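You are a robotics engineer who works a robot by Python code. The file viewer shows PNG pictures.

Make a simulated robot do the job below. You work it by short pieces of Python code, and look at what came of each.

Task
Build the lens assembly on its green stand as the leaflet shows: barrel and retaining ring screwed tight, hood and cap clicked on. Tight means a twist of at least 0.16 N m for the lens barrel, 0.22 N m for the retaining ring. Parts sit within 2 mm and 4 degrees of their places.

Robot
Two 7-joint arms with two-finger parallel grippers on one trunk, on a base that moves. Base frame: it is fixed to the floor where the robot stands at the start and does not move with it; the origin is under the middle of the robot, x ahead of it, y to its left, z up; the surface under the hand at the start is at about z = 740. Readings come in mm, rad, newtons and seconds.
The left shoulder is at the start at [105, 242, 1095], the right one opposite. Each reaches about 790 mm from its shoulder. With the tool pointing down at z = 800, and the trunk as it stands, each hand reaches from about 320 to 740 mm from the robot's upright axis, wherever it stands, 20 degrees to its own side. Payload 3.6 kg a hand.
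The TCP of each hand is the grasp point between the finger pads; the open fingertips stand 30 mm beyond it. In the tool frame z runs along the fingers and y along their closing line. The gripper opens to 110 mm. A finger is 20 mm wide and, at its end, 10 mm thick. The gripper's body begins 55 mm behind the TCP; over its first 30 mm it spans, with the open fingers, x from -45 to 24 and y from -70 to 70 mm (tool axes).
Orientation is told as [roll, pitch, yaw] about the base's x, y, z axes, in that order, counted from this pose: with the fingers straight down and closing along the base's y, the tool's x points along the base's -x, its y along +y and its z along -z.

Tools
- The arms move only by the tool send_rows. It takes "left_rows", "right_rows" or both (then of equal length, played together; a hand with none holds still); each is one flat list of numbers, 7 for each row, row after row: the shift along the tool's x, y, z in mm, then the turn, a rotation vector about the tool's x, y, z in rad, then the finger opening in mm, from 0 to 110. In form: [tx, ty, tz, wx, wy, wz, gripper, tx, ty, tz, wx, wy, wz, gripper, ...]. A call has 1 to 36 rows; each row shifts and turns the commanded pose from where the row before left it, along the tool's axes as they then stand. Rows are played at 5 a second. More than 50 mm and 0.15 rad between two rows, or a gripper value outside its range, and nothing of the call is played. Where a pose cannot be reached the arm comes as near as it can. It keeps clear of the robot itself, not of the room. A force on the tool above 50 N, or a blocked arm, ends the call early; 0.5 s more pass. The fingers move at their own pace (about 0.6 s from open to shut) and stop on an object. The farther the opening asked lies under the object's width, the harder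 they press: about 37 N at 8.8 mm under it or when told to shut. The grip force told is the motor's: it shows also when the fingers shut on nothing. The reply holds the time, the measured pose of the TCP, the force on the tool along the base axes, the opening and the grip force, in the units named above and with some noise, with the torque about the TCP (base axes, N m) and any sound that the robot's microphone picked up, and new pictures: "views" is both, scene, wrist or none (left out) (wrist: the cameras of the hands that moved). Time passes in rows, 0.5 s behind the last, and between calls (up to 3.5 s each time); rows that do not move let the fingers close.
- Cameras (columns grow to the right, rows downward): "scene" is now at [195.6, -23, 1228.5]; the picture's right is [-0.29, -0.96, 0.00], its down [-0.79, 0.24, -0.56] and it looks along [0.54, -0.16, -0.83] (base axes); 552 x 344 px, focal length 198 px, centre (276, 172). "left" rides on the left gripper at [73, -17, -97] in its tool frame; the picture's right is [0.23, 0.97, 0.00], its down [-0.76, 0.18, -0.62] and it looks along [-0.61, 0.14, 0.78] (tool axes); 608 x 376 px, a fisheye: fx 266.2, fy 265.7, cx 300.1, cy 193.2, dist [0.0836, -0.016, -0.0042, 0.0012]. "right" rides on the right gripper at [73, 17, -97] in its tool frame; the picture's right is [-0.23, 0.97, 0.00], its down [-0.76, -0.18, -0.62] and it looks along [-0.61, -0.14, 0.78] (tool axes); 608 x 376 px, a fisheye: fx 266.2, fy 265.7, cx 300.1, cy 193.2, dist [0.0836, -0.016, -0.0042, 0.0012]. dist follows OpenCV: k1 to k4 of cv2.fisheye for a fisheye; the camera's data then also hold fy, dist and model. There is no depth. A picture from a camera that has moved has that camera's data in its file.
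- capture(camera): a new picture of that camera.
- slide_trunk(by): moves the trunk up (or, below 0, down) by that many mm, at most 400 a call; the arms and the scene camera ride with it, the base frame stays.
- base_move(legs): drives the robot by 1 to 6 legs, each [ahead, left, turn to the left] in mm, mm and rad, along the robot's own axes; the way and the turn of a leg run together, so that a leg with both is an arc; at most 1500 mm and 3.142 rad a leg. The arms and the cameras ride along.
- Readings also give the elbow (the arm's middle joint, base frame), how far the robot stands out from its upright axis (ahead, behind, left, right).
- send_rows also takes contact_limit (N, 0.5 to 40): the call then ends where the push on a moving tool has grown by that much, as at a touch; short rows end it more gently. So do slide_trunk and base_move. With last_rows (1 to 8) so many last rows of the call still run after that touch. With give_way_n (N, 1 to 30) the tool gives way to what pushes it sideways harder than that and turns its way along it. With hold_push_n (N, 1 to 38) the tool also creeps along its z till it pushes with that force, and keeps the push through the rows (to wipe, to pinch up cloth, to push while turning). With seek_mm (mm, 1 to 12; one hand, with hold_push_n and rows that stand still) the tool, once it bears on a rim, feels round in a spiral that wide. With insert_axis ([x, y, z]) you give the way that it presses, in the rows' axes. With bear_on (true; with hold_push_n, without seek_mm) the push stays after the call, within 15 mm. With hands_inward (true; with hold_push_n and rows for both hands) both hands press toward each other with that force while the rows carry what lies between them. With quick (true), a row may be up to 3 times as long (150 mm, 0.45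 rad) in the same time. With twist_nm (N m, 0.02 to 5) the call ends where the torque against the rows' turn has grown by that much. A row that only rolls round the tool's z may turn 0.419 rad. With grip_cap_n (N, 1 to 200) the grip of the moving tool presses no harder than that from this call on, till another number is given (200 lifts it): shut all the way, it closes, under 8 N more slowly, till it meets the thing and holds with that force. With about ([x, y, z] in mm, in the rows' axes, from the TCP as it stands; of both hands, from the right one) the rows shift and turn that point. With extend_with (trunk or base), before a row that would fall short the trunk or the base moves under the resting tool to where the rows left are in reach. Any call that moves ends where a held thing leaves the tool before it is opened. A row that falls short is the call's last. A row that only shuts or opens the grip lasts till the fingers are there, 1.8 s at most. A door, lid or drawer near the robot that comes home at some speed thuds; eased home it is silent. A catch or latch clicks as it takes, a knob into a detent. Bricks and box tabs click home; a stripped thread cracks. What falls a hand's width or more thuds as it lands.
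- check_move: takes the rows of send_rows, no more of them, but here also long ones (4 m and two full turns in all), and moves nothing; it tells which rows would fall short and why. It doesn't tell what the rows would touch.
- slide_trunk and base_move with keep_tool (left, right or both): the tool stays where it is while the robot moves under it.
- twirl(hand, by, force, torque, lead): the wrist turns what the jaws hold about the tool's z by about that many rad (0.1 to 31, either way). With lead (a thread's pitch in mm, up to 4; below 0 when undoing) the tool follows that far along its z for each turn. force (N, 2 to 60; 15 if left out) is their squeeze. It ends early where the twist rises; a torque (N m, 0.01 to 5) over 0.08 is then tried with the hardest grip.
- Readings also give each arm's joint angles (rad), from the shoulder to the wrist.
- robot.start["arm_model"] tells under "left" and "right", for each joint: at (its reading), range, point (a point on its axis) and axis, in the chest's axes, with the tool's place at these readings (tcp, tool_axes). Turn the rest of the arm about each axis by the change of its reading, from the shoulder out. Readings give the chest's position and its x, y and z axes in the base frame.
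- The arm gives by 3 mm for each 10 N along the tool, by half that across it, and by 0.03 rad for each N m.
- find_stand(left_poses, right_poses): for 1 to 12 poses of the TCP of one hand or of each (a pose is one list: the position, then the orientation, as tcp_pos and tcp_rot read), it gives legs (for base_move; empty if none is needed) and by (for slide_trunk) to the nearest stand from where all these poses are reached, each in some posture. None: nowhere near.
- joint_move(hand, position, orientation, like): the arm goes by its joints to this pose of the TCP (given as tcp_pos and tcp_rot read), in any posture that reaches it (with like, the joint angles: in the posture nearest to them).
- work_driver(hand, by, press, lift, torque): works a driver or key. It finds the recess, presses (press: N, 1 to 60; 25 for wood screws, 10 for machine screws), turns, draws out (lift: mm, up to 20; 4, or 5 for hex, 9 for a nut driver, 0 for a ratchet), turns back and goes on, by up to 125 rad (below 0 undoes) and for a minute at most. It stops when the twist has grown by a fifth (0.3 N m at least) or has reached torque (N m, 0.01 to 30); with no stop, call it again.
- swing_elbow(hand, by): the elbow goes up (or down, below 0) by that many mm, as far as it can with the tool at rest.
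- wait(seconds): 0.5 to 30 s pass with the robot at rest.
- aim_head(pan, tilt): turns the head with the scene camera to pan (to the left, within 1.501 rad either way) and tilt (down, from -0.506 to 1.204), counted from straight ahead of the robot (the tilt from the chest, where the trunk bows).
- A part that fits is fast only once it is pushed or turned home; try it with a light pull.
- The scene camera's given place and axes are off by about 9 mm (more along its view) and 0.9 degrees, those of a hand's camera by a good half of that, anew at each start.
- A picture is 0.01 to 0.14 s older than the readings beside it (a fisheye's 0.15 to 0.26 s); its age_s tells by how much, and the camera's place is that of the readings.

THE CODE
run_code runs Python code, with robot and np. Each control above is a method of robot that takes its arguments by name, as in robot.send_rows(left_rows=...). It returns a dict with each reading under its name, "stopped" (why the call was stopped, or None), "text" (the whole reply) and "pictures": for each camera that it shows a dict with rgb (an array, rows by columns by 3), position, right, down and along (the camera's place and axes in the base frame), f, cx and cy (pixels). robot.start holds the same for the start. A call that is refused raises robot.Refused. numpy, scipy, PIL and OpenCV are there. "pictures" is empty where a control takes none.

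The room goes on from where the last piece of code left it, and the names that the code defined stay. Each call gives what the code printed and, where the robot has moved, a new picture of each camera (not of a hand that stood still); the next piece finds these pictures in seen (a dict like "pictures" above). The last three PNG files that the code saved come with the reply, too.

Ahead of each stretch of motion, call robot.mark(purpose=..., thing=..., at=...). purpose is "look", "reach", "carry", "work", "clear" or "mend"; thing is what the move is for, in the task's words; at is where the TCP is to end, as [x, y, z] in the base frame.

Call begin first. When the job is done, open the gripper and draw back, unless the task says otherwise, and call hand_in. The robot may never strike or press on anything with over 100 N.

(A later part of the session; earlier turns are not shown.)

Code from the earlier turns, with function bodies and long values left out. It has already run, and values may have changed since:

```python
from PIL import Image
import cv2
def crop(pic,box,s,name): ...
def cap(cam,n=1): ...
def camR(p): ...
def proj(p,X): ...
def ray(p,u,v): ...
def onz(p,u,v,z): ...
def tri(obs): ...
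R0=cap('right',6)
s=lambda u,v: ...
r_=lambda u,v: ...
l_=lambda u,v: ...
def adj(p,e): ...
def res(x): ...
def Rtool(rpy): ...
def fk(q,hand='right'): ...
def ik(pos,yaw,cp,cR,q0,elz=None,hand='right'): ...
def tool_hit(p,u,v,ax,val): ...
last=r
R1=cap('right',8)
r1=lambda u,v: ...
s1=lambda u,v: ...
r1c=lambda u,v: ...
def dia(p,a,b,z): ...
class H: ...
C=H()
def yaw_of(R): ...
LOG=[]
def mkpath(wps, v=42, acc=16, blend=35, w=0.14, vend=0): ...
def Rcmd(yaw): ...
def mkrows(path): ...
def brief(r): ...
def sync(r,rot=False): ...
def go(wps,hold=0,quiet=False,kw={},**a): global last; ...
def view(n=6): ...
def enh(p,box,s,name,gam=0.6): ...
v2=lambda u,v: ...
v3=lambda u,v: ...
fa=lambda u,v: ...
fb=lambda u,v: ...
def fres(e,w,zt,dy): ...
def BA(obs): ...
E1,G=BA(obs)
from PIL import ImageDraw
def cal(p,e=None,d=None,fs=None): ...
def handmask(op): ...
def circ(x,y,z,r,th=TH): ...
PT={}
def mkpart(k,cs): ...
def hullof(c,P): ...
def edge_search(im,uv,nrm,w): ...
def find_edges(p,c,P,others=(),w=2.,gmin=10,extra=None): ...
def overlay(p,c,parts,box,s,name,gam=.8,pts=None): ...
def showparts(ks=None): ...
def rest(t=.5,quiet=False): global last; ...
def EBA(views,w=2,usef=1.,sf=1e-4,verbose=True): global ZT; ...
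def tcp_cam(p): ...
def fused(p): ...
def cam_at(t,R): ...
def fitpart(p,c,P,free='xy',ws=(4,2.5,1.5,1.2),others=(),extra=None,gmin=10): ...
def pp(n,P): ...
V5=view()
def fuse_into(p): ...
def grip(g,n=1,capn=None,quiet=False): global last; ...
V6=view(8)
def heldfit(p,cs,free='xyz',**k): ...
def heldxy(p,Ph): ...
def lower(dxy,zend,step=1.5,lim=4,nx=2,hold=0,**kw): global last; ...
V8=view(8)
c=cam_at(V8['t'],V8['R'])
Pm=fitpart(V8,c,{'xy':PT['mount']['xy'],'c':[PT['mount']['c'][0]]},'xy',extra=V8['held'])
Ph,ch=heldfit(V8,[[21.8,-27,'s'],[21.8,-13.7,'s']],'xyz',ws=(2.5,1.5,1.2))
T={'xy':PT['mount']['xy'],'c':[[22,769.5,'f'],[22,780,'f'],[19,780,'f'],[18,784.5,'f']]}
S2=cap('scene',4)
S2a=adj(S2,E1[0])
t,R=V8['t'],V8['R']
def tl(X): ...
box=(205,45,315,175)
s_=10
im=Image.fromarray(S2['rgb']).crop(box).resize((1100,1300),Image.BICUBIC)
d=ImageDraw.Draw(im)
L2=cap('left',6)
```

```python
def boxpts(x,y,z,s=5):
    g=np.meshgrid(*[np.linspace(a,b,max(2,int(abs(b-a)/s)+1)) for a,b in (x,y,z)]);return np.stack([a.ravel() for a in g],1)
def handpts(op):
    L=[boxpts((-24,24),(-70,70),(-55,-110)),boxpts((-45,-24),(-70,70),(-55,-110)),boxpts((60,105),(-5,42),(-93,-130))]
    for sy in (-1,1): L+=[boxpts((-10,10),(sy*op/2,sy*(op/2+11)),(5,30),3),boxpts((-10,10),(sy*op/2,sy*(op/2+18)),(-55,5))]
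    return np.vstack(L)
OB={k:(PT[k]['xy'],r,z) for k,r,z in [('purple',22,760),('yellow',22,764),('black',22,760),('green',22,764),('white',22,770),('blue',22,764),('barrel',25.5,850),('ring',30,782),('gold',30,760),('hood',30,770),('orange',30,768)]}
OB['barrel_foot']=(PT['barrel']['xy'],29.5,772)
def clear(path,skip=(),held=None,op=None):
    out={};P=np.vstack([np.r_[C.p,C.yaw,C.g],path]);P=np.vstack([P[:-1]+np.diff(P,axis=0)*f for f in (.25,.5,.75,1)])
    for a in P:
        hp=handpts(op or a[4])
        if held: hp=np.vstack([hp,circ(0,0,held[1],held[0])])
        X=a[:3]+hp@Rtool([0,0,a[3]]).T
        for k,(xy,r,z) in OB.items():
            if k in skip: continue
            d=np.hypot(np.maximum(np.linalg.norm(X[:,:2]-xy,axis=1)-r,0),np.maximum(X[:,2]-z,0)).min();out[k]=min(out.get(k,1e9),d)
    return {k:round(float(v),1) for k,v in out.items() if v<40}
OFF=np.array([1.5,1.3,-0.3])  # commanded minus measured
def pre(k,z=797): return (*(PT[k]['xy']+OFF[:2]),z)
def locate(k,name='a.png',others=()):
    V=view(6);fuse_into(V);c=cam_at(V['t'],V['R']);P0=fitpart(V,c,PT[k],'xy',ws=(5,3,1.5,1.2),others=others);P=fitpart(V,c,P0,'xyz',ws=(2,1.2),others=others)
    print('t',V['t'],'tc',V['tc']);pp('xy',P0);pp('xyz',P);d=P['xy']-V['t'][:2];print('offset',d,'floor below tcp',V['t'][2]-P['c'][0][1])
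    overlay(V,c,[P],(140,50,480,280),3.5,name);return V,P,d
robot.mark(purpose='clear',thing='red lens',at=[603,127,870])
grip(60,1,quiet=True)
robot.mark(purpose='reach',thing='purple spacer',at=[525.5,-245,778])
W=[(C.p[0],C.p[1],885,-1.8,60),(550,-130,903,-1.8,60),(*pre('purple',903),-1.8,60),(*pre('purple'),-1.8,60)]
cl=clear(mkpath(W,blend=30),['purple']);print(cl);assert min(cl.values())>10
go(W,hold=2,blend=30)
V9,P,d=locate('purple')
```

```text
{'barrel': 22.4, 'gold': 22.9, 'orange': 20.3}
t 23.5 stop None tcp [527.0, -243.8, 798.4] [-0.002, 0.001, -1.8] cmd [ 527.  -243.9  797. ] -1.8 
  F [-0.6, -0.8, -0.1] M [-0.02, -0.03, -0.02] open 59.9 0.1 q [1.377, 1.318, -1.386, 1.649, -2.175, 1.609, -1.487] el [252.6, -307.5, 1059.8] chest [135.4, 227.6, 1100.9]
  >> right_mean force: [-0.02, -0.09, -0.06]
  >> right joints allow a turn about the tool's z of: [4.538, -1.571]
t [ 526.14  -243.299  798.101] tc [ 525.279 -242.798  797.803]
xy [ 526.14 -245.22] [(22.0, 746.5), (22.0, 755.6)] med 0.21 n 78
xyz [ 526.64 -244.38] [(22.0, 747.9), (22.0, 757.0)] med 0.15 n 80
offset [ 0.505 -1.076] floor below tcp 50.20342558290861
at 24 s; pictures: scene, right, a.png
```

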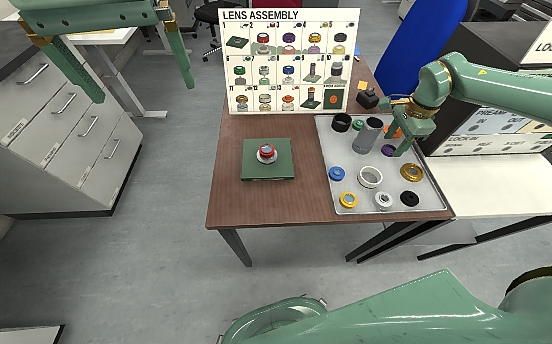

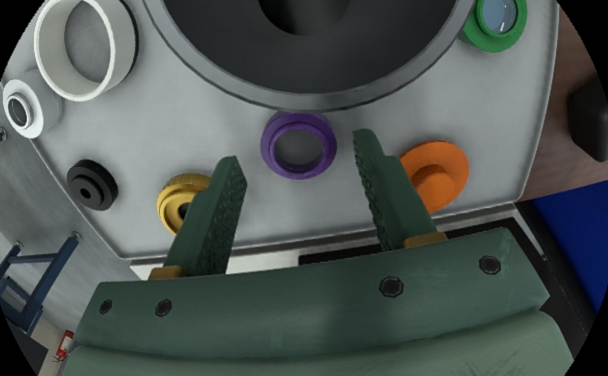

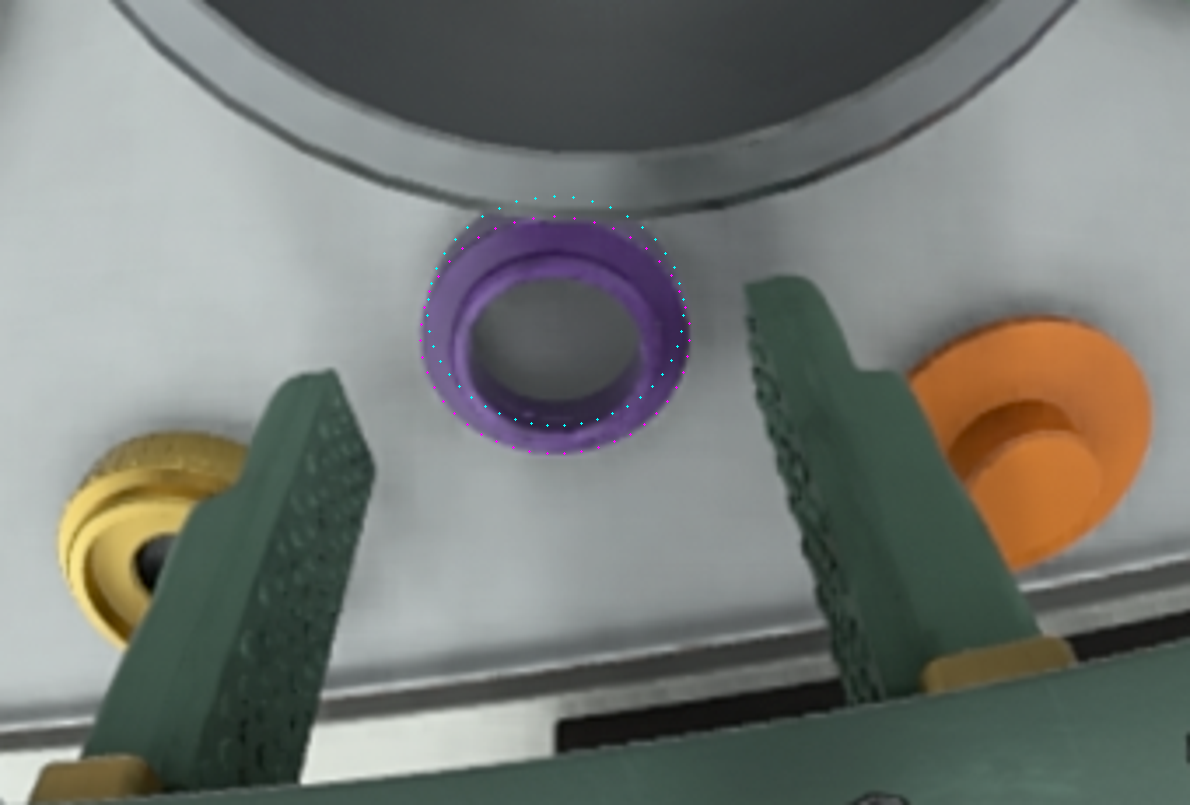

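```python
r=lower(d,776.7,step=4,lim=3)
assert not r['stopped']
r=grip(30,2,30);assert 39<r['right_opening']<46
AX=np.array([602.7,127.0])   # commanded xy over the mount
robot.mark(purpose='carry',thing='purple spacer',at=[602,127,824])
W=[(C.p[0],C.p[1],903,-1.8,30),(550,-130,903,-1.8,30),(*AX,872,-1.8,30),(*AX,835,-1.8,30)]
cl=clear(mkpath(W,blend=28),['purple'],held=(22,32),op=44);print(cl);assert min(cl.values())>10
go(W,hold=2,blend=28);del OB['purple']
def align(cs,stack,name='a.png',box=(210,50,390,215),z0s=(0,-2,2),free='xyz'):
    V=view(8);fuse_into(V);best=None
    for dz in z0s:
        Ph,ch=heldfit(V,[[r,z+dz,k] for r,z,k in cs],free,ws=(3,2,1.2),gmin=6)
        sc=Ph['med']/Ph['n']
        if best is None or sc<best[0]: best=(sc,Ph,V['held'])
    _,Ph,V['held']=best;pp('held',Ph);h=heldxy(V,Ph);print('t',V['t'],'tc',V['tc'],'held at',h)
    c=cam_at(V['t'],V['R']);Ps=[]
    for cj in stack:
        try:
            Pm=fitpart(V,c,{'xy':PT['mount']['xy'],'c':[cj]},'xy',extra=V['held'],ws=(2.5,1.5,1.2));pp('  below',Pm);print('   delta',Pm['xy']-h[:2]);Ps.append(Pm)
        except Exception as e: print('no fit',cj)
    Hw={'xy':h[:2],'c':[[r,z+V['t'][2],k] for r,z,k in Ph['c']]}
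    overlay(V,c,Ps+[Hw],box,6,name);return V,Ph,h,Ps
FL=[30.7,769.5,'near']
V10,Ph,h,Ps=align([[21.8,-30,'s'],[21.8,-21,'s']],[FL,[21.8,780.9,'near']])
```

```text
t 25.0 stop None tcp [526.3, -245.0, 776.4] [-0.002, 0.001, -1.8] cmd [ 527.5 -245.   776.7] -1.8 
  F [0.1, -0.1, 0.3] M [0.0, 0.0, -0.02] open 59.9 0.1 q [1.333, 1.295, -1.393, 1.616, -2.164, 1.546, -1.47] el [255.0, -305.3, 1046.7] chest [135.4, 227.6, 1100.9]
  >> right joints allow a turn about the tool's z of: [4.538, -1.571]
t 26.2 stop None tcp [526.7, -245.0, 776.4] [-0.003, 0.001, -1.8] cmd [ 527.5 -245.   776.7] -1.8 
  F [0.2, -0.3, 0.0] M [0.0, -0.02, 0.0] open 42.5 29.0 q [1.333, 1.293, -1.393, 1.613, -2.164, 1.55, -1.471] el [255.0, -305.3, 1046.7] chest [135.4, 227.6, 1100.9]
  >> right_mean force: [0.07, 0.01, 0.16]
  >> right joints allow a turn about the tool's z of: [4.538, -1.571]
{'barrel': 19.1, 'gold': 26.7, 'orange': 20.7, 'barrel_foot': 30.5}
t 30.5 stop None tcp [600.8, 127.3, 835.9] [-0.003, 0.0, -1.8] cmd [602.7 127.  835. ] -1.8 
  F [-0.3, -0.1, -0.6] M [-0.04, 0.0, 0.02] open 42.5 29.2 q [1.536, 0.415, -1.398, 1.525, -2.468, 1.977, -0.909] el [439.7, -113.8, 1020.7] chest [135.5, 227.8, 1100.9]
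  >> right_mean force: [0.26, -0.09, -0.1]
  >> right joints allow a turn about the tool's z of: [4.014, -2.269]
held [-1.65  0.71] [(21.8, -26.7), (21.8, -17.7)] med 0.13 n 59
t [600.405 127.475 836.119] tc [600.01  127.649 836.338] held at [601.373 128.983 809.391]
  below [600.97 127.01] [(30.7, 769.5)] med 0.14 n 32
   delta [-0.4   -1.974]
  below [601.25 126.97] [(21.8, 780.9)] med 0.23 n 28
   delta [-0.125 -2.018]
at 31 s; pictures: scene, right, a.png
```

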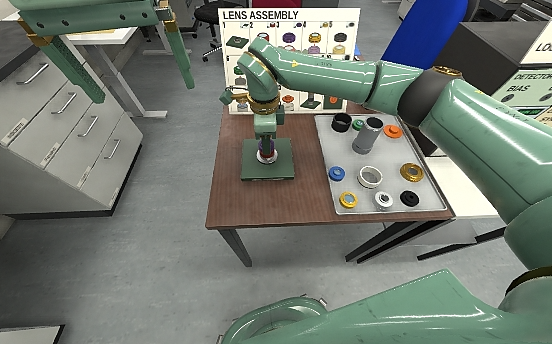

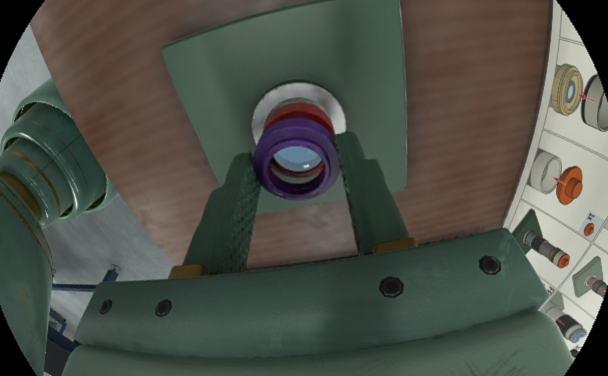

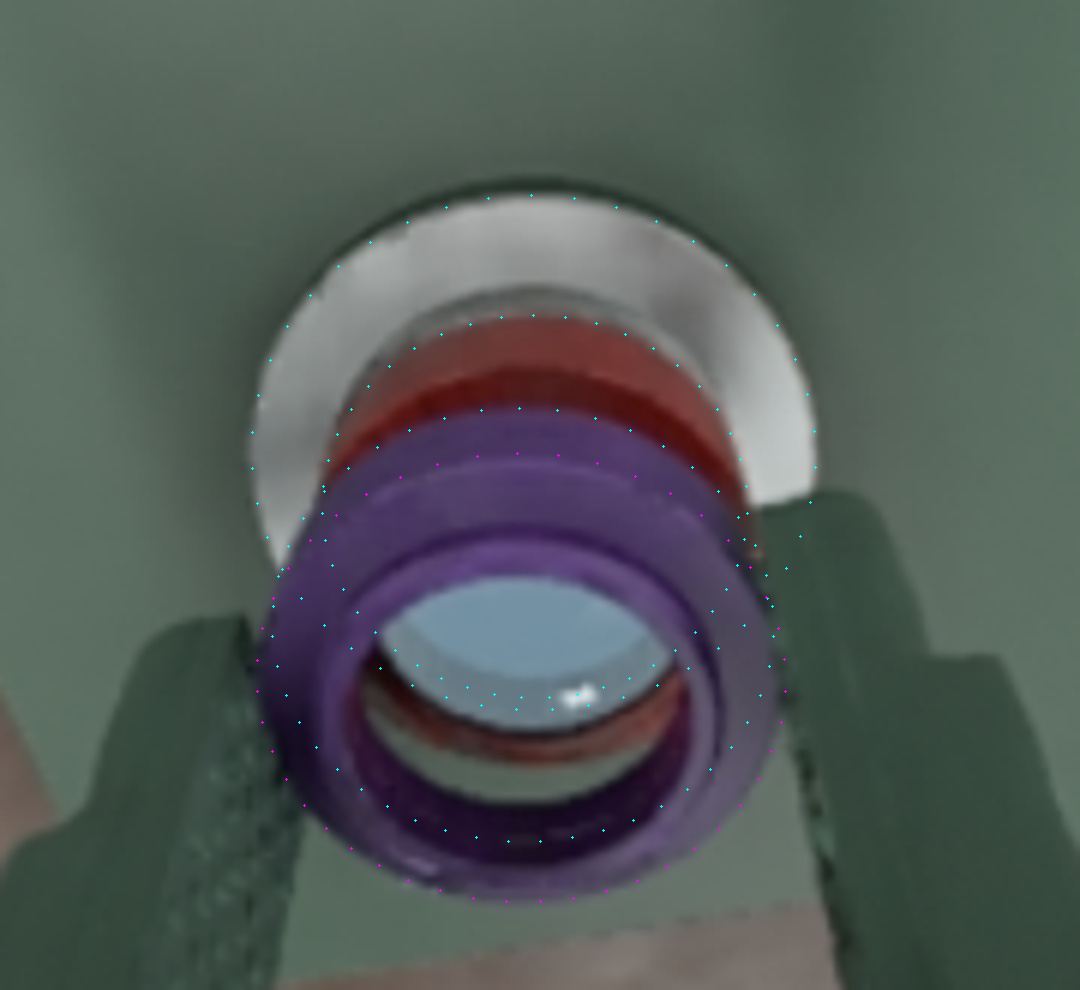

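```python
Ph2,ch=heldfit(V10,[[22.1,-28.7,'s'],[22.1,-19.5,'s']],'xyr',ws=(3,2,1.2),gmin=6);pp('held',Ph2)
lower([0.2,-0.8],819.5,step=1.5,lim=3,hold=2)
if last['stopped']: rest()
V11,Ph,h,Ps=align([[22.1,-28,'s'],[22.1,-18.8,'s']],[FL,[21.8,780.9,'near']])
```

```text
held [-0.88  0.41] [(21.9, -28.7), (22.4, -19.5)] med 0.08 n 58
t 33.1 stop stopped in row 10 (right hand): the force on the tool changed by as much as was asked; the commanded pose now lies on the row's line, as far along as the tool got tcp [602.7, 125.5, 823.5] [-0.003, 0.001, -1.8] cmd [602.9 126.2 823.5] -1.8 
  F [-1.1, 0.8, 0.3] M [0.05, 0.0, -0.02] open 42.5 29.5 q [1.515, 0.415, -1.403, 1.513, -2.471, 1.951, -0.909] el [440.1, -113.1, 1013.3] chest [135.3, 227.9, 1100.9]
  >> right joints allow a turn about the tool's z of: [4.014, -2.269]
  >> stopped in row 10 (right hand): the force on the tool changed by as much as was asked; the commanded pose now lies on the row's line, as far along as the tool got
t 33.6 stop None tcp [602.2, 125.3, 823.4] [-0.002, 0.001, -1.8] cmd [602.9 126.2 823.5] -1.8 
  F [0.6, 1.7, 1.2] M [0.04, -0.04, 0.02] open 42.5 29.1 q [1.513, 0.419, -1.403, 1.518, -2.473, 1.95, -0.906] el [440.0, -115.9, 1015.5] chest [135.4, 227.9, 1100.9]
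  >> right_mean force: [-0.61, 1.29, 0.21]
held [-0.39  0.33] [(22.1, -28.8), (22.1, -19.6)] med 0.12 n 59
t [601.259 124.913 824.289] tc [600.319 124.525 825.178] held at [601.591 125.289 795.475]
  below [601.38 126.09] [(30.7, 769.5)] med 0.13 n 32
   delta [-0.214  0.798]
  below [601.61 125.84] [(21.8, 780.9)] med 0.19 n 28
   delta [0.022 0.549]
at 34 s; pictures: scene, right, a.png
```

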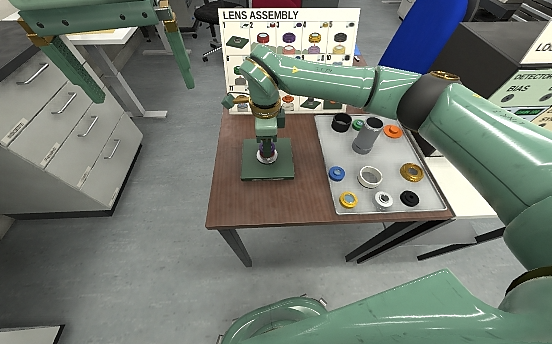

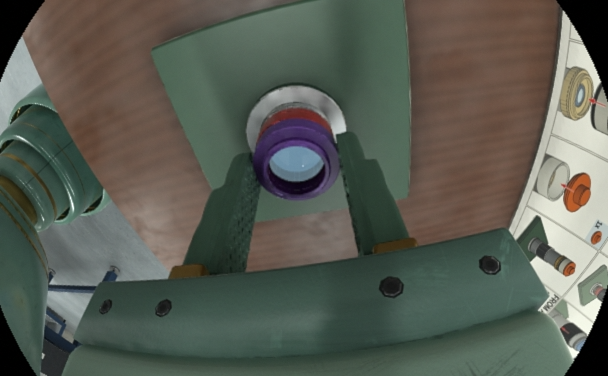

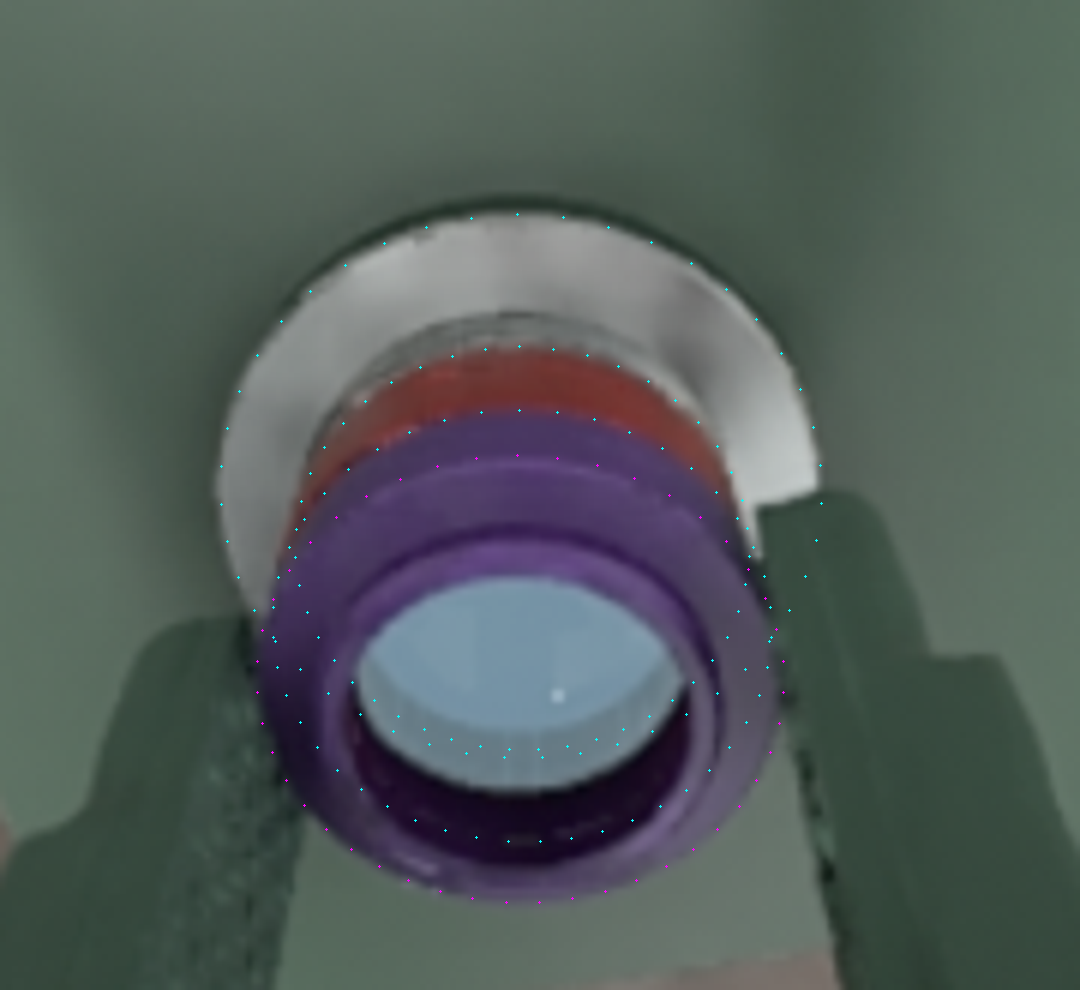

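```python
def topdown(p,c,xy,z,half=60,s=8):
    g=(np.arange(2*half*s)+.5)/s-half;X,Y=np.meshgrid(-g,-g,indexing='ij')
    uv=proj(c,np.c_[X.ravel()+xy[0],Y.ravel()+xy[1],np.full(X.size,z)])-.5
    return Image.fromarray(cv2.remap(p['rgb'],uv[:,0].reshape(X.shape).astype(np.float32),uv[:,1].reshape(X.shape).astype(np.float32),cv2.INTER_CUBIC))
def drawf(im,yaw,op,col,half=60,s=8):
    d=ImageDraw.Draw(im)
    for sy in (-1,1):
        X=np.array([(x,sy*y,0) for x,y in [(-10,op/2),(10,op/2),(10,op/2+10),(-10,op/2+10),(-10,op/2)]])@Rtool([0,0,yaw]).T
        d.line([((half-a[1])*s,(half-a[0])*s) for a in X],fill=col,width=2)
im=topdown(R1,cal(R1),PT['yellow']['xy'],750);drawf(im,-1.03,54,'red');drawf(im,-1.8,54,'blue');im.save('a.png')
im=topdown(R0,cal(R0),PT['black']['xy']+[0,30],750,75,7);im.save('b.png')
crop(V5,(10,130,170,250),7,'c.png')
```

```text
at 34 s; pictures: a.png, b.png, c.png
```

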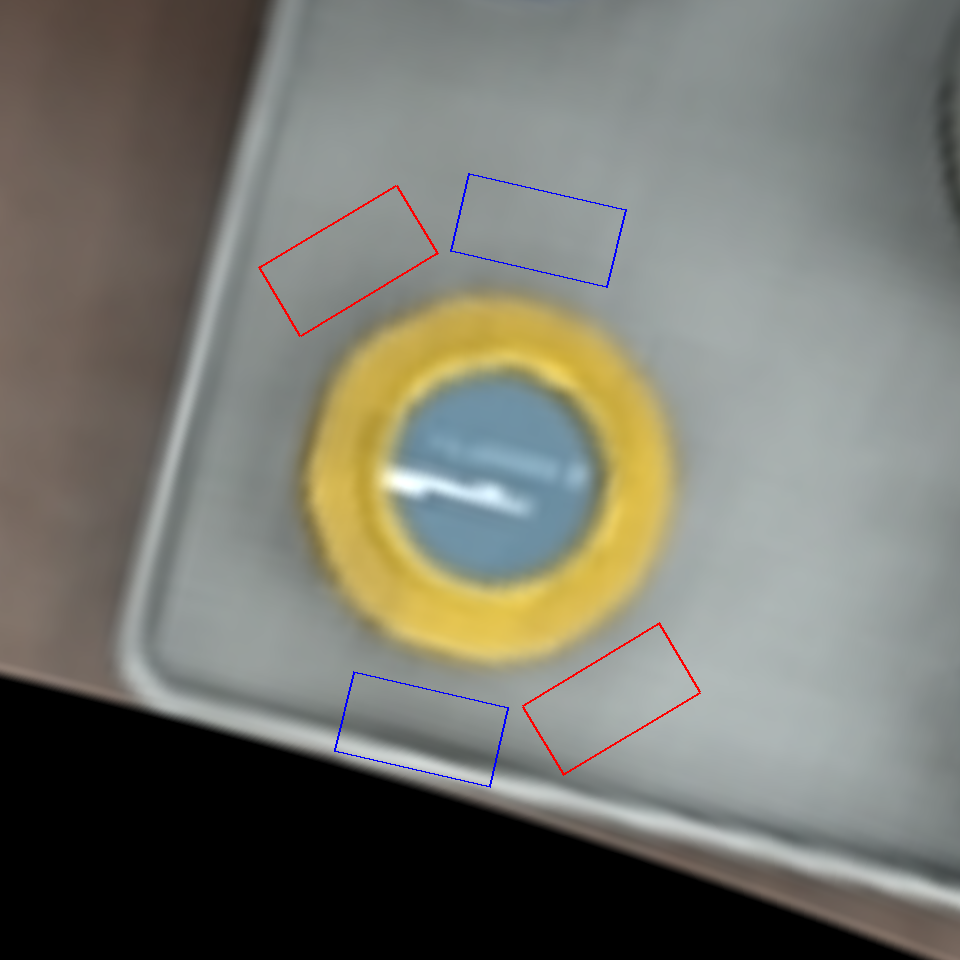

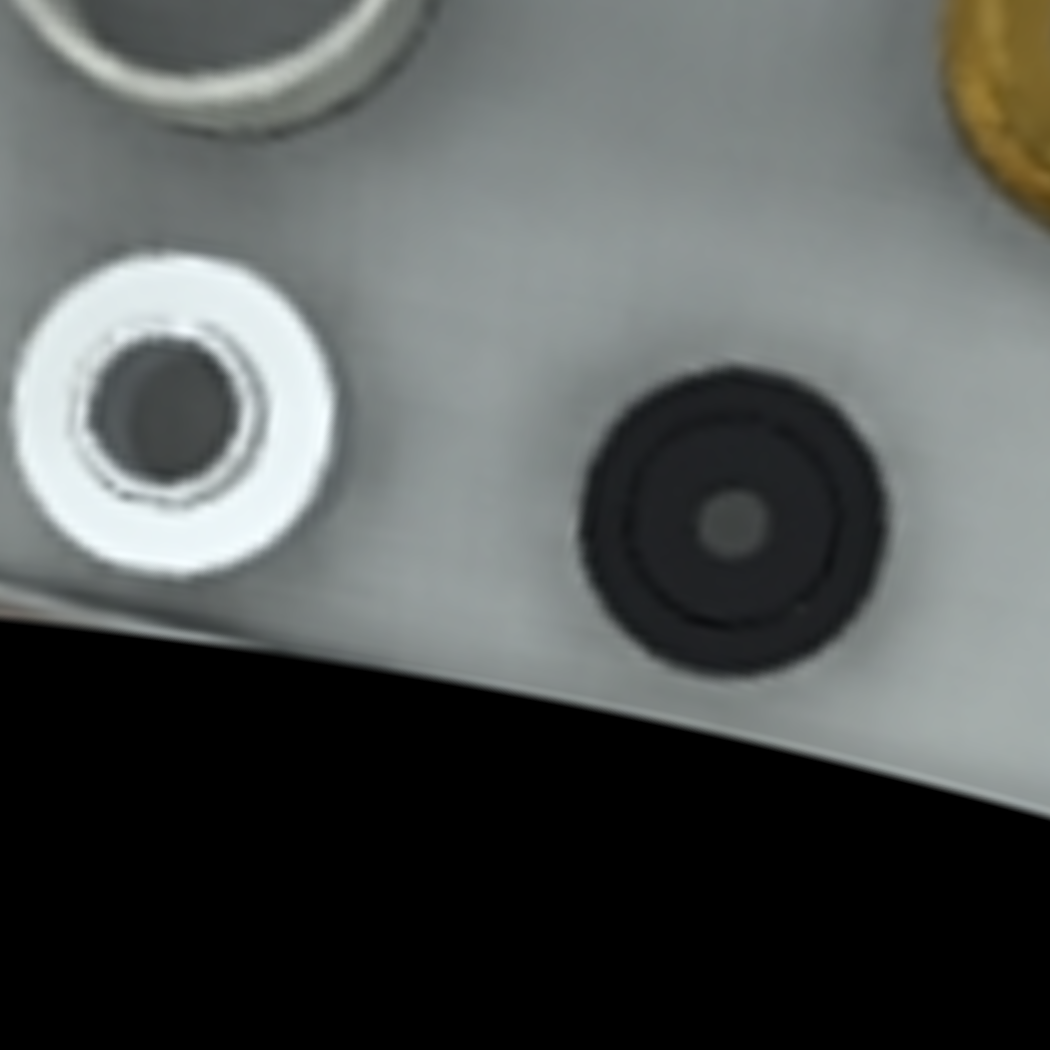

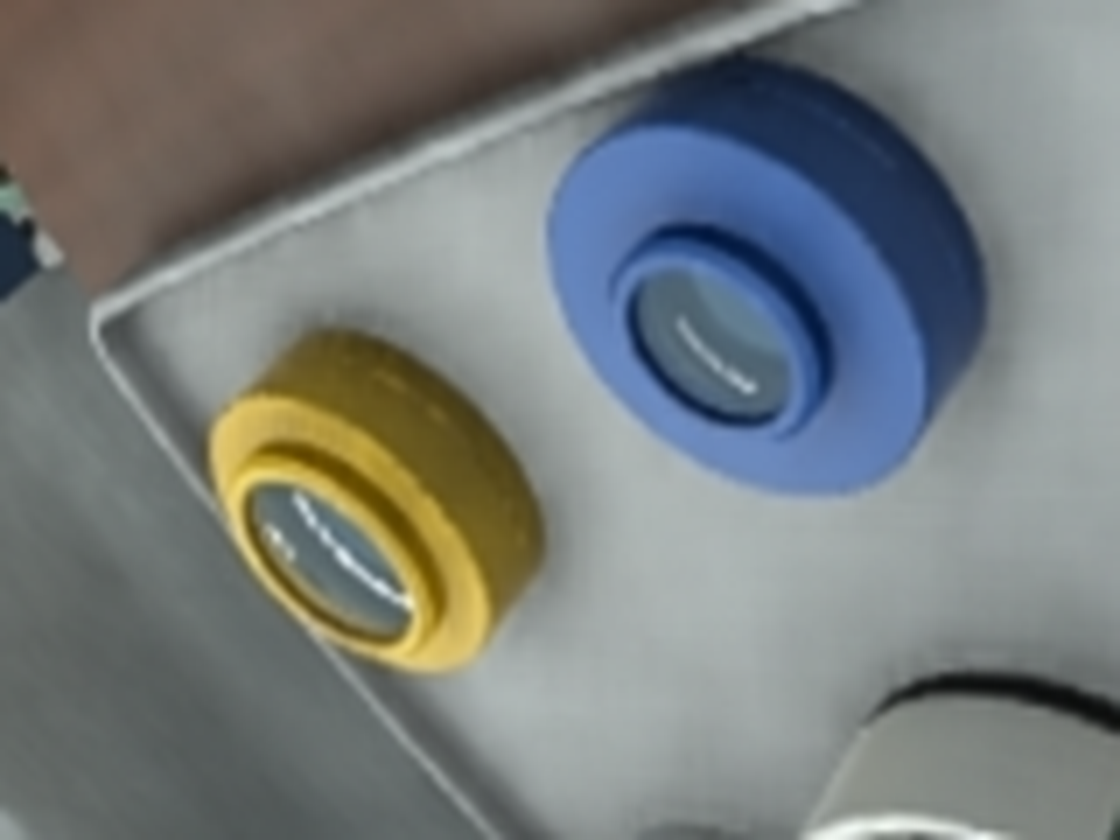

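```python
robot.mark(purpose='clear',thing='purple spacer',at=[602,126,870])
grip(53,1,quiet=True)
robot.mark(purpose='reach',thing='yellow lens',at=[407.7,-40.5,778])
W=[(C.p[0],C.p[1],875,-1.8,53),(*pre('yellow',845),-0.95,53),(*pre('yellow',799),-0.95,53)]
cl=clear(mkpath(W,blend=30),['yellow']);print(cl);assert min(cl.values(),default=99)>10
go(W,hold=2,blend=30)
V12,P,d=locate('yellow')
```

```text
{'white': 33.1, 'blue': 29.7}
t 36.9 stop None tcp [408.0, -38.4, 797.8] [-0.003, 0.005, -0.953] cmd [409.2 -39.4 799. ] -0.95 
  F [-0.2, -0.1, -0.9] M [0.01, 0.04, -0.01] open 52.7 0.0 q [1.431, 1.203, -1.593, 2.382, -2.45, 1.696, -1.497] el [283.2, -295.4, 1040.9] chest [135.4, 227.7, 1100.9]
  >> right_mean force: [0.37, 0.03, -0.58]
  >> right joints allow a turn about the tool's z of: [4.887, -1.571]
t [407.661 -38.636 798.138] tc [407.323 -38.873 798.476]
xy [407.48 -39.12] [(21.7, 746.5), (21.7, 760.2)] med 0.14 n 88
xyz [407.54 -39.29] [(21.7, 746.2), (21.7, 759.9)] med 0.13 n 90
offset [-0.122 -0.657] floor below tcp 51.956331403163176
at 37 s; pictures: scene, right, a.png
```

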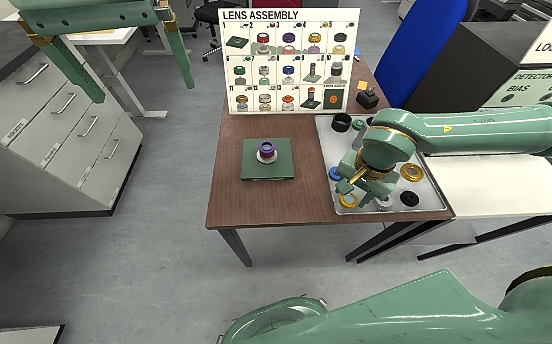

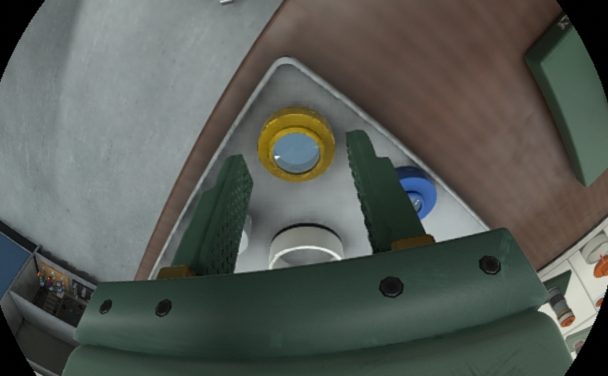

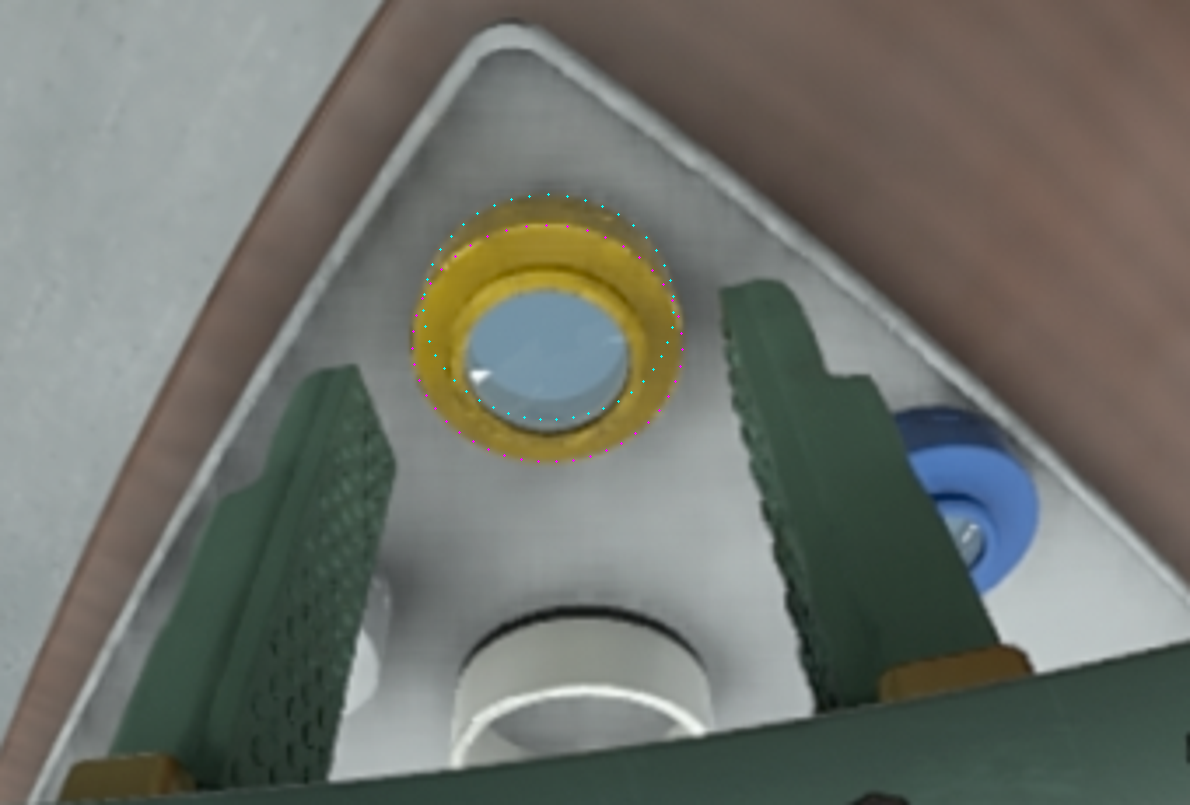

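```python
r=lower(d,776.9,step=4.5,lim=3)
assert not r['stopped']
r=grip(30,2,30);assert 39<r['right_opening']<46
robot.mark(purpose='carry',thing='yellow lens',at=[602,127,833])
W=[(C.p[0],C.p[1],840,-0.95,30),(*AX,875,-0.95,30),(*AX,845,-0.95,30)]
cl=clear(mkpath(W,blend=28),['yellow'],held=(22,32),op=44);print(cl);assert min(cl.values(),default=99)>10
go(W,hold=2,blend=28);del OB['yellow']
V13,Ph,h,Ps=align([[21.8,-29.5,'s'],[21.8,-15.8,'s']],[FL,[21.8,780.9,'near'],[22,794.6,'near']])
```

```text
t 38.3 stop None tcp [408.1, -40.9, 778.8] [-0.003, 0.003, -0.953] cmd [409.  -40.  776.9] -0.95 
  F [-0.8, 0.3, 0.6] M [0.0, -0.02, 0.0] open 52.7 0.0 q [1.384, 1.192, -1.614, 2.351, -2.485, 1.648, -1.484] el [280.9, -293.7, 1037.8] chest [135.4, 227.7, 1100.9]
  >> right joints allow a turn about the tool's z of: [4.887, -1.571]
t 39.3 stop None tcp [407.9, -40.8, 778.5] [0.003, -0.003, -0.955] cmd [409.  -40.  776.9] -0.95 
  F [0.3, -0.6, 0.0] M [0.0, 0.02, -0.01] open 43.0 28.2 q [1.382, 1.194, -1.616, 2.356, -2.496, 1.648, -1.477] el [282.1, -294.1, 1037.8] chest [135.4, 227.7, 1100.9]
  >> right_mean force: [0.03, 0.42, -0.07]
  >> right joints allow a turn about the tool's z of: [4.887, -1.571]
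{'white': 31.1, 'blue': 29.7}
t 42.2 stop None tcp [599.8, 125.9, 847.9] [0.001, -0.002, -0.952] cmd [602.7 127.  845. ] -0.95 
  F [-0.1, -0.2, -0.7] M [-0.03, 0.0, -0.01] open 43.0 28.3 q [1.639, 0.431, -1.515, 1.543, -2.328, 1.88, -1.681] el [445.8, -117.1, 1048.0] chest [135.5, 227.8, 1100.8]
  >> right_mean force: [-0.03, -0.25, -0.42]
  >> right joints allow a turn about the tool's z of: [4.887, -1.396]
held [-0.45  0.3 ] [(21.8, -30.7), (21.8, -17.0)] med 0.09 n 61
t [600.213 126.34  847.276] tc [600.625 126.78  846.653] held at [600.286 126.891 816.57 ]
  below [600.82 126.27] [(30.7, 769.5)] med 0.2 n 33
   delta [ 0.53  -0.616]
  below [600.5  125.98] [(21.8, 780.9)] med 0.22 n 27
   delta [ 0.215 -0.906]
  below [600.26 126.  ] [(22.0, 794.6)] med 0.22 n 22
   delta [-0.022 -0.893]
at 42 s; pictures: scene, right, a.png
```

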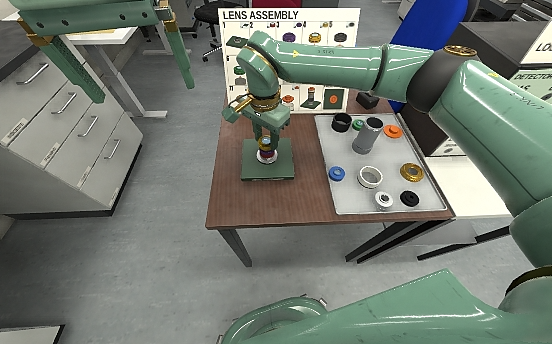

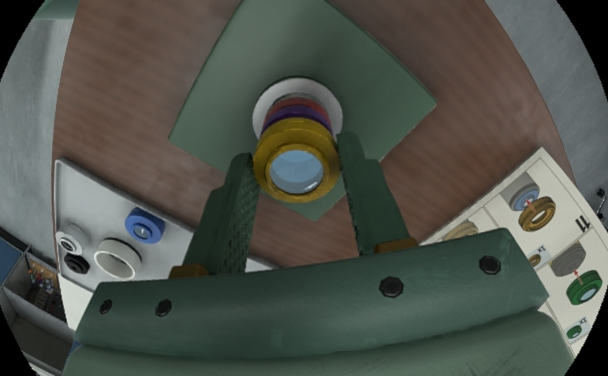

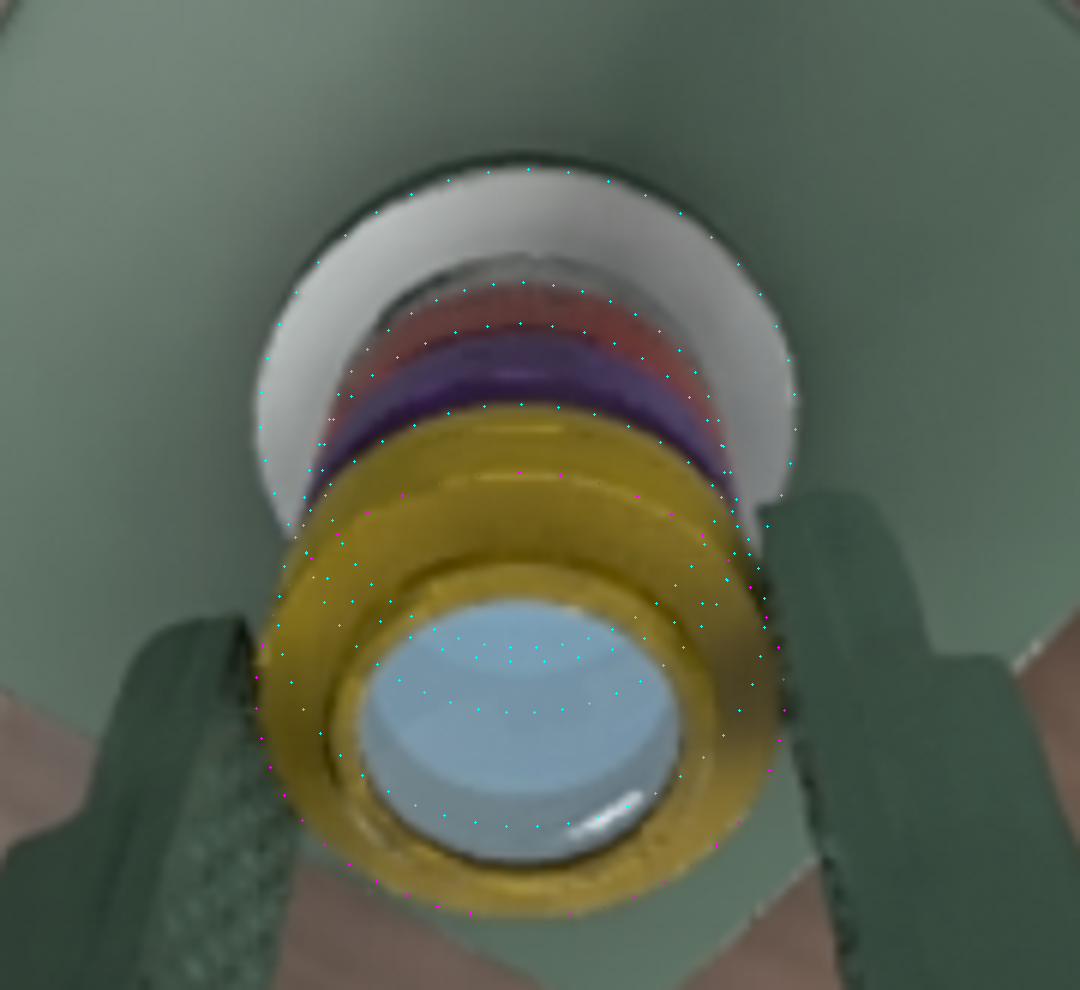

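```python
lower([0.1,-0.6],828.5,step=1.5,lim=3,hold=2)
if last['stopped']: rest()
V14,Ph,h,Ps=align(Ph['c'],[FL,[21.8,780.9,'near'],[22,794.6,'near']])
```

```text
t 44.5 stop stopped in row 9 (right hand): the force on the tool changed by as much as was asked; the commanded pose now lies on the row's line, as far along as the tool got tcp [601.4, 125.3, 837.5] [0.001, -0.002, -0.952] cmd [602.8 126.4 837.5] -0.95 
  F [-0.4, 0.5, -0.7] M [-0.02, -0.01, 0.02] open 43.0 27.7 q [1.623, 0.428, -1.522, 1.532, -2.332, 1.861, -1.679] el [444.7, -119.0, 1041.6] chest [135.4, 227.8, 1100.7]
  >> right joints allow a turn about the tool's z of: [4.887, -1.396]
  >> stopped in row 9 (right hand): the force on the tool changed by as much as was asked; the commanded pose now lies on the row's line, as far along as the tool got
t 45.0 stop None tcp [601.5, 125.2, 837.6] [0.001, -0.002, -0.952] cmd [602.8 126.4 837.5] -0.95 
  F [-0.1, 0.5, -0.8] M [0.01, 0.02, 0.0] open 43.0 28.4 q [1.623, 0.428, -1.522, 1.532, -2.332, 1.861, -1.679] el [444.7, -119.0, 1041.6] chest [135.5, 227.8, 1100.8]
  >> right_mean force: [0.08, -0.33, -0.45]
held [-0.27  0.28] [(21.8, -31.0), (21.8, -17.3)] med 0.1 n 60
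t [601.457 126.134 837.27 ] tc [601.414 127.068 836.94 ] held at [601.584 126.511 806.278]
  below [601.13 126.78] [(30.7, 769.5)] med 0.12 n 32
   delta [-0.452  0.273]
  below [601.09 126.62] [(21.8, 780.9)] med 0.16 n 32
   delta [-0.492  0.108]
  below [601.66 125.99] [(22.0, 794.6)] med 0.11 n 27
   delta [ 0.074 -0.519]
at 45 s; pictures: scene, right, a.png
```

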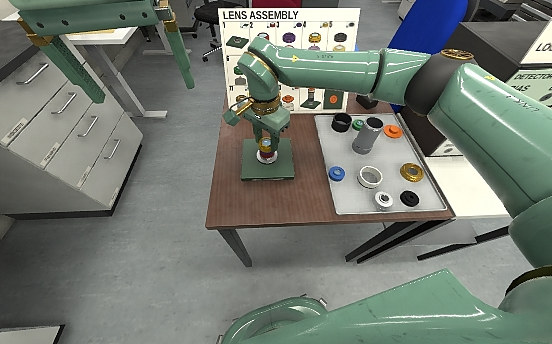

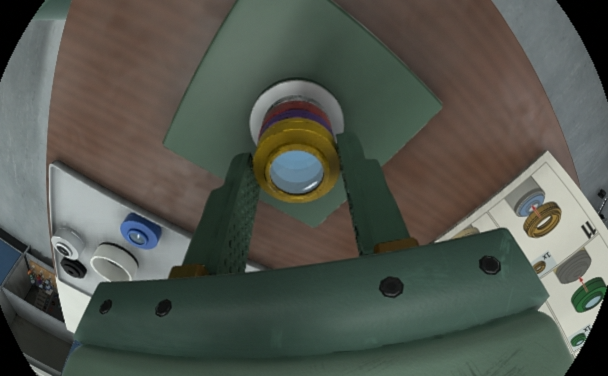

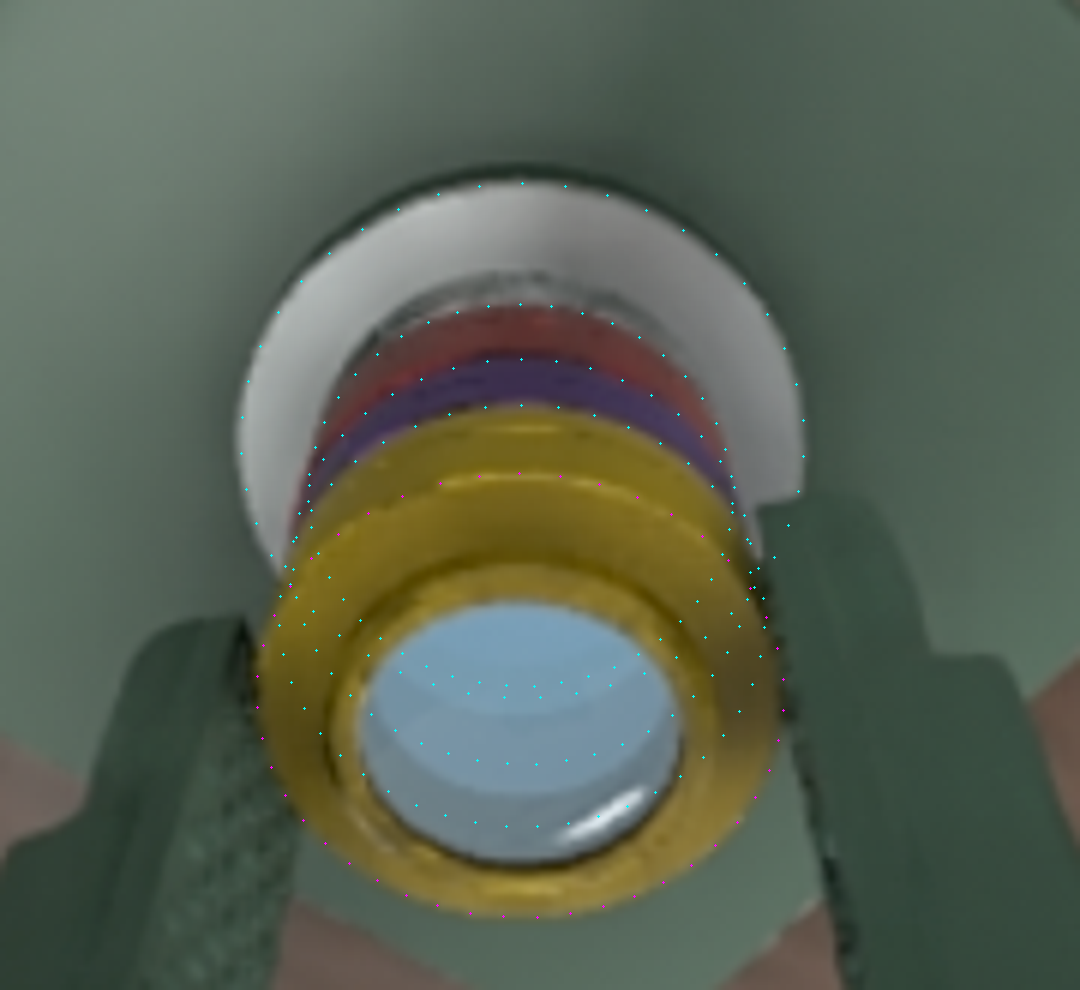

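```python
C.p[2]=835.2
lower([0,0],831.7,step=1.2,lim=None,hold=3)
V15,Ph,h,Ps=align(Ph['c'],[FL,[21.8,780.9,'near'],[22,794.6,'near']])
```

```text
t 46.2 stop None tcp [601.4, 124.8, 837.2] [0.001, -0.002, -0.952] cmd [602.8 126.4 831.7] -0.95 
  F [0.9, 0.7, 7.3] M [-0.04, 0.08, 0.04] open 43.0 27.9 q [1.621, 0.429, -1.522, 1.531, -2.332, 1.859, -1.681] el [444.2, -117.4, 1042.0] chest [135.1, 228.0, 1100.9]
  >> right_mean force: [1.15, 1.06, 7.77]
  >> right joints allow a turn about the tool's z of: [4.887, -1.396]
held [-0.28  0.3 ] [(21.8, -31.0), (21.8, -17.3)] med 0.11 n 59
t [601.375 125.715 836.902] tc [601.351 126.629 836.604] held at [601.526 126.12  805.921]
  below [601.08 126.79] [(30.7, 769.5)] med 0.14 n 32
   delta [-0.448  0.666]
  below [600.72 126.57] [(21.8, 780.9)] med 0.27 n 30
   delta [-0.805  0.445]
  below [601.52 125.9 ] [(22.0, 794.6)] med 0.11 n 26
   delta [-0.008 -0.22 ]
at 46 s; pictures: scene, a.png
```

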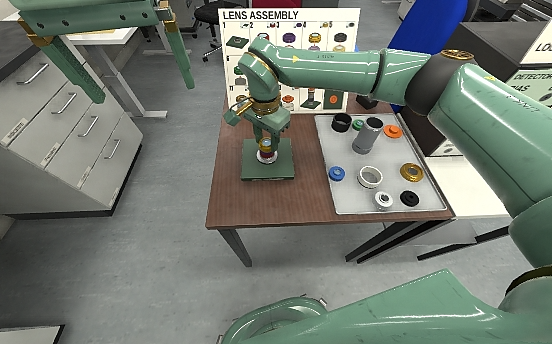

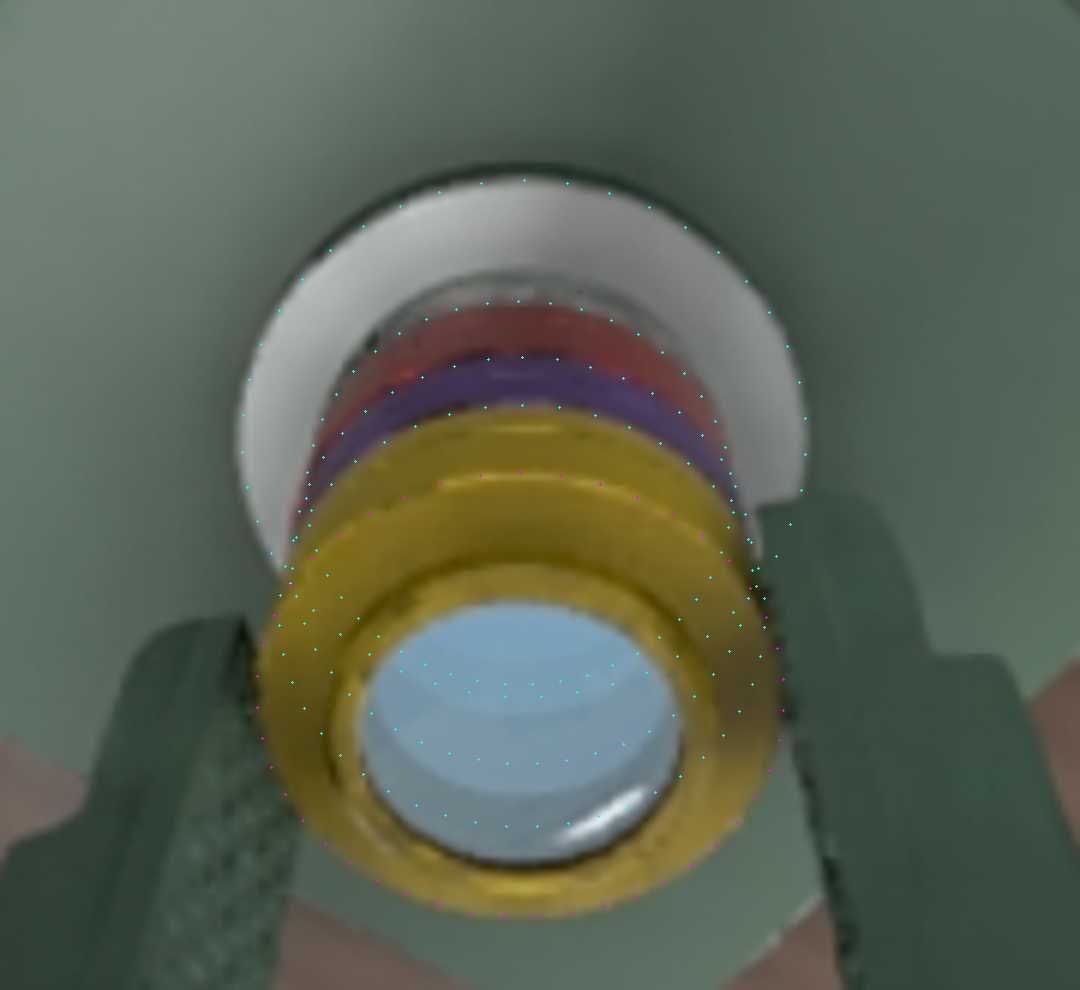

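```python
robot.mark(purpose='clear',thing='yellow lens',at=[602,126,885])
go([(C.p[0],C.p[1],834.5,-0.95,56)],quiet=True)
print(last['right_opening'])
robot.mark(purpose='reach',thing='black aperture stop',at=[366.5,-200.5,777])
W=[(C.p[0],C.p[1],890,-0.95,56),(*pre('black',850),-0.95,56),(*pre('black',798),-0.95,56)]
path=mkpath(W,blend=30);cl=clear(path,['black']);print(cl);assert min(cl.values(),default=99)>10
t=robot.check_move(right_rows=mkrows(path))['text'];print(t);assert 'every row' in t
go(W,hold=2,blend=30)
V16,P,d=locate('black')
L3=cap('left',8);crop(L3,(140,40,220,120),10,'b.png')
```

```text
56.1
{'white': 24.2}
every row is in reach
t 50.4 stop None tcp [365.7, -200.8, 800.8] [0.001, 0.0, -0.952] cmd [ 368.  -199.3  798. ] -0.95 
  F [-0.3, 0.3, 0.6] M [-0.02, 0.0, -0.01] open 56.1 0.0 q [1.461, 1.742, -1.669, 2.293, -2.238, 1.424, -2.0] el [132.0, -326.9, 1101.9] chest [135.3, 227.7, 1100.8]
  >> right_mean force: [0.41, 0.19, -0.49]
  >> right joints allow a turn about the tool's z of: [5.061, -1.047]
t [ 365.263 -200.21   801.164] tc [ 364.825 -199.62   801.528]
xy [ 366.18 -200.52] [(21.7, 746.5), (21.7, 755.6)] med 0.27 n 93
xyz [ 366.   -200.05] [(21.7, 747.6), (21.7, 756.6)] med 0.07 n 93
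offset [0.736 0.158] floor below tcp 53.61143953386488
at 50 s; pictures: scene, right, a.png, b.png
```

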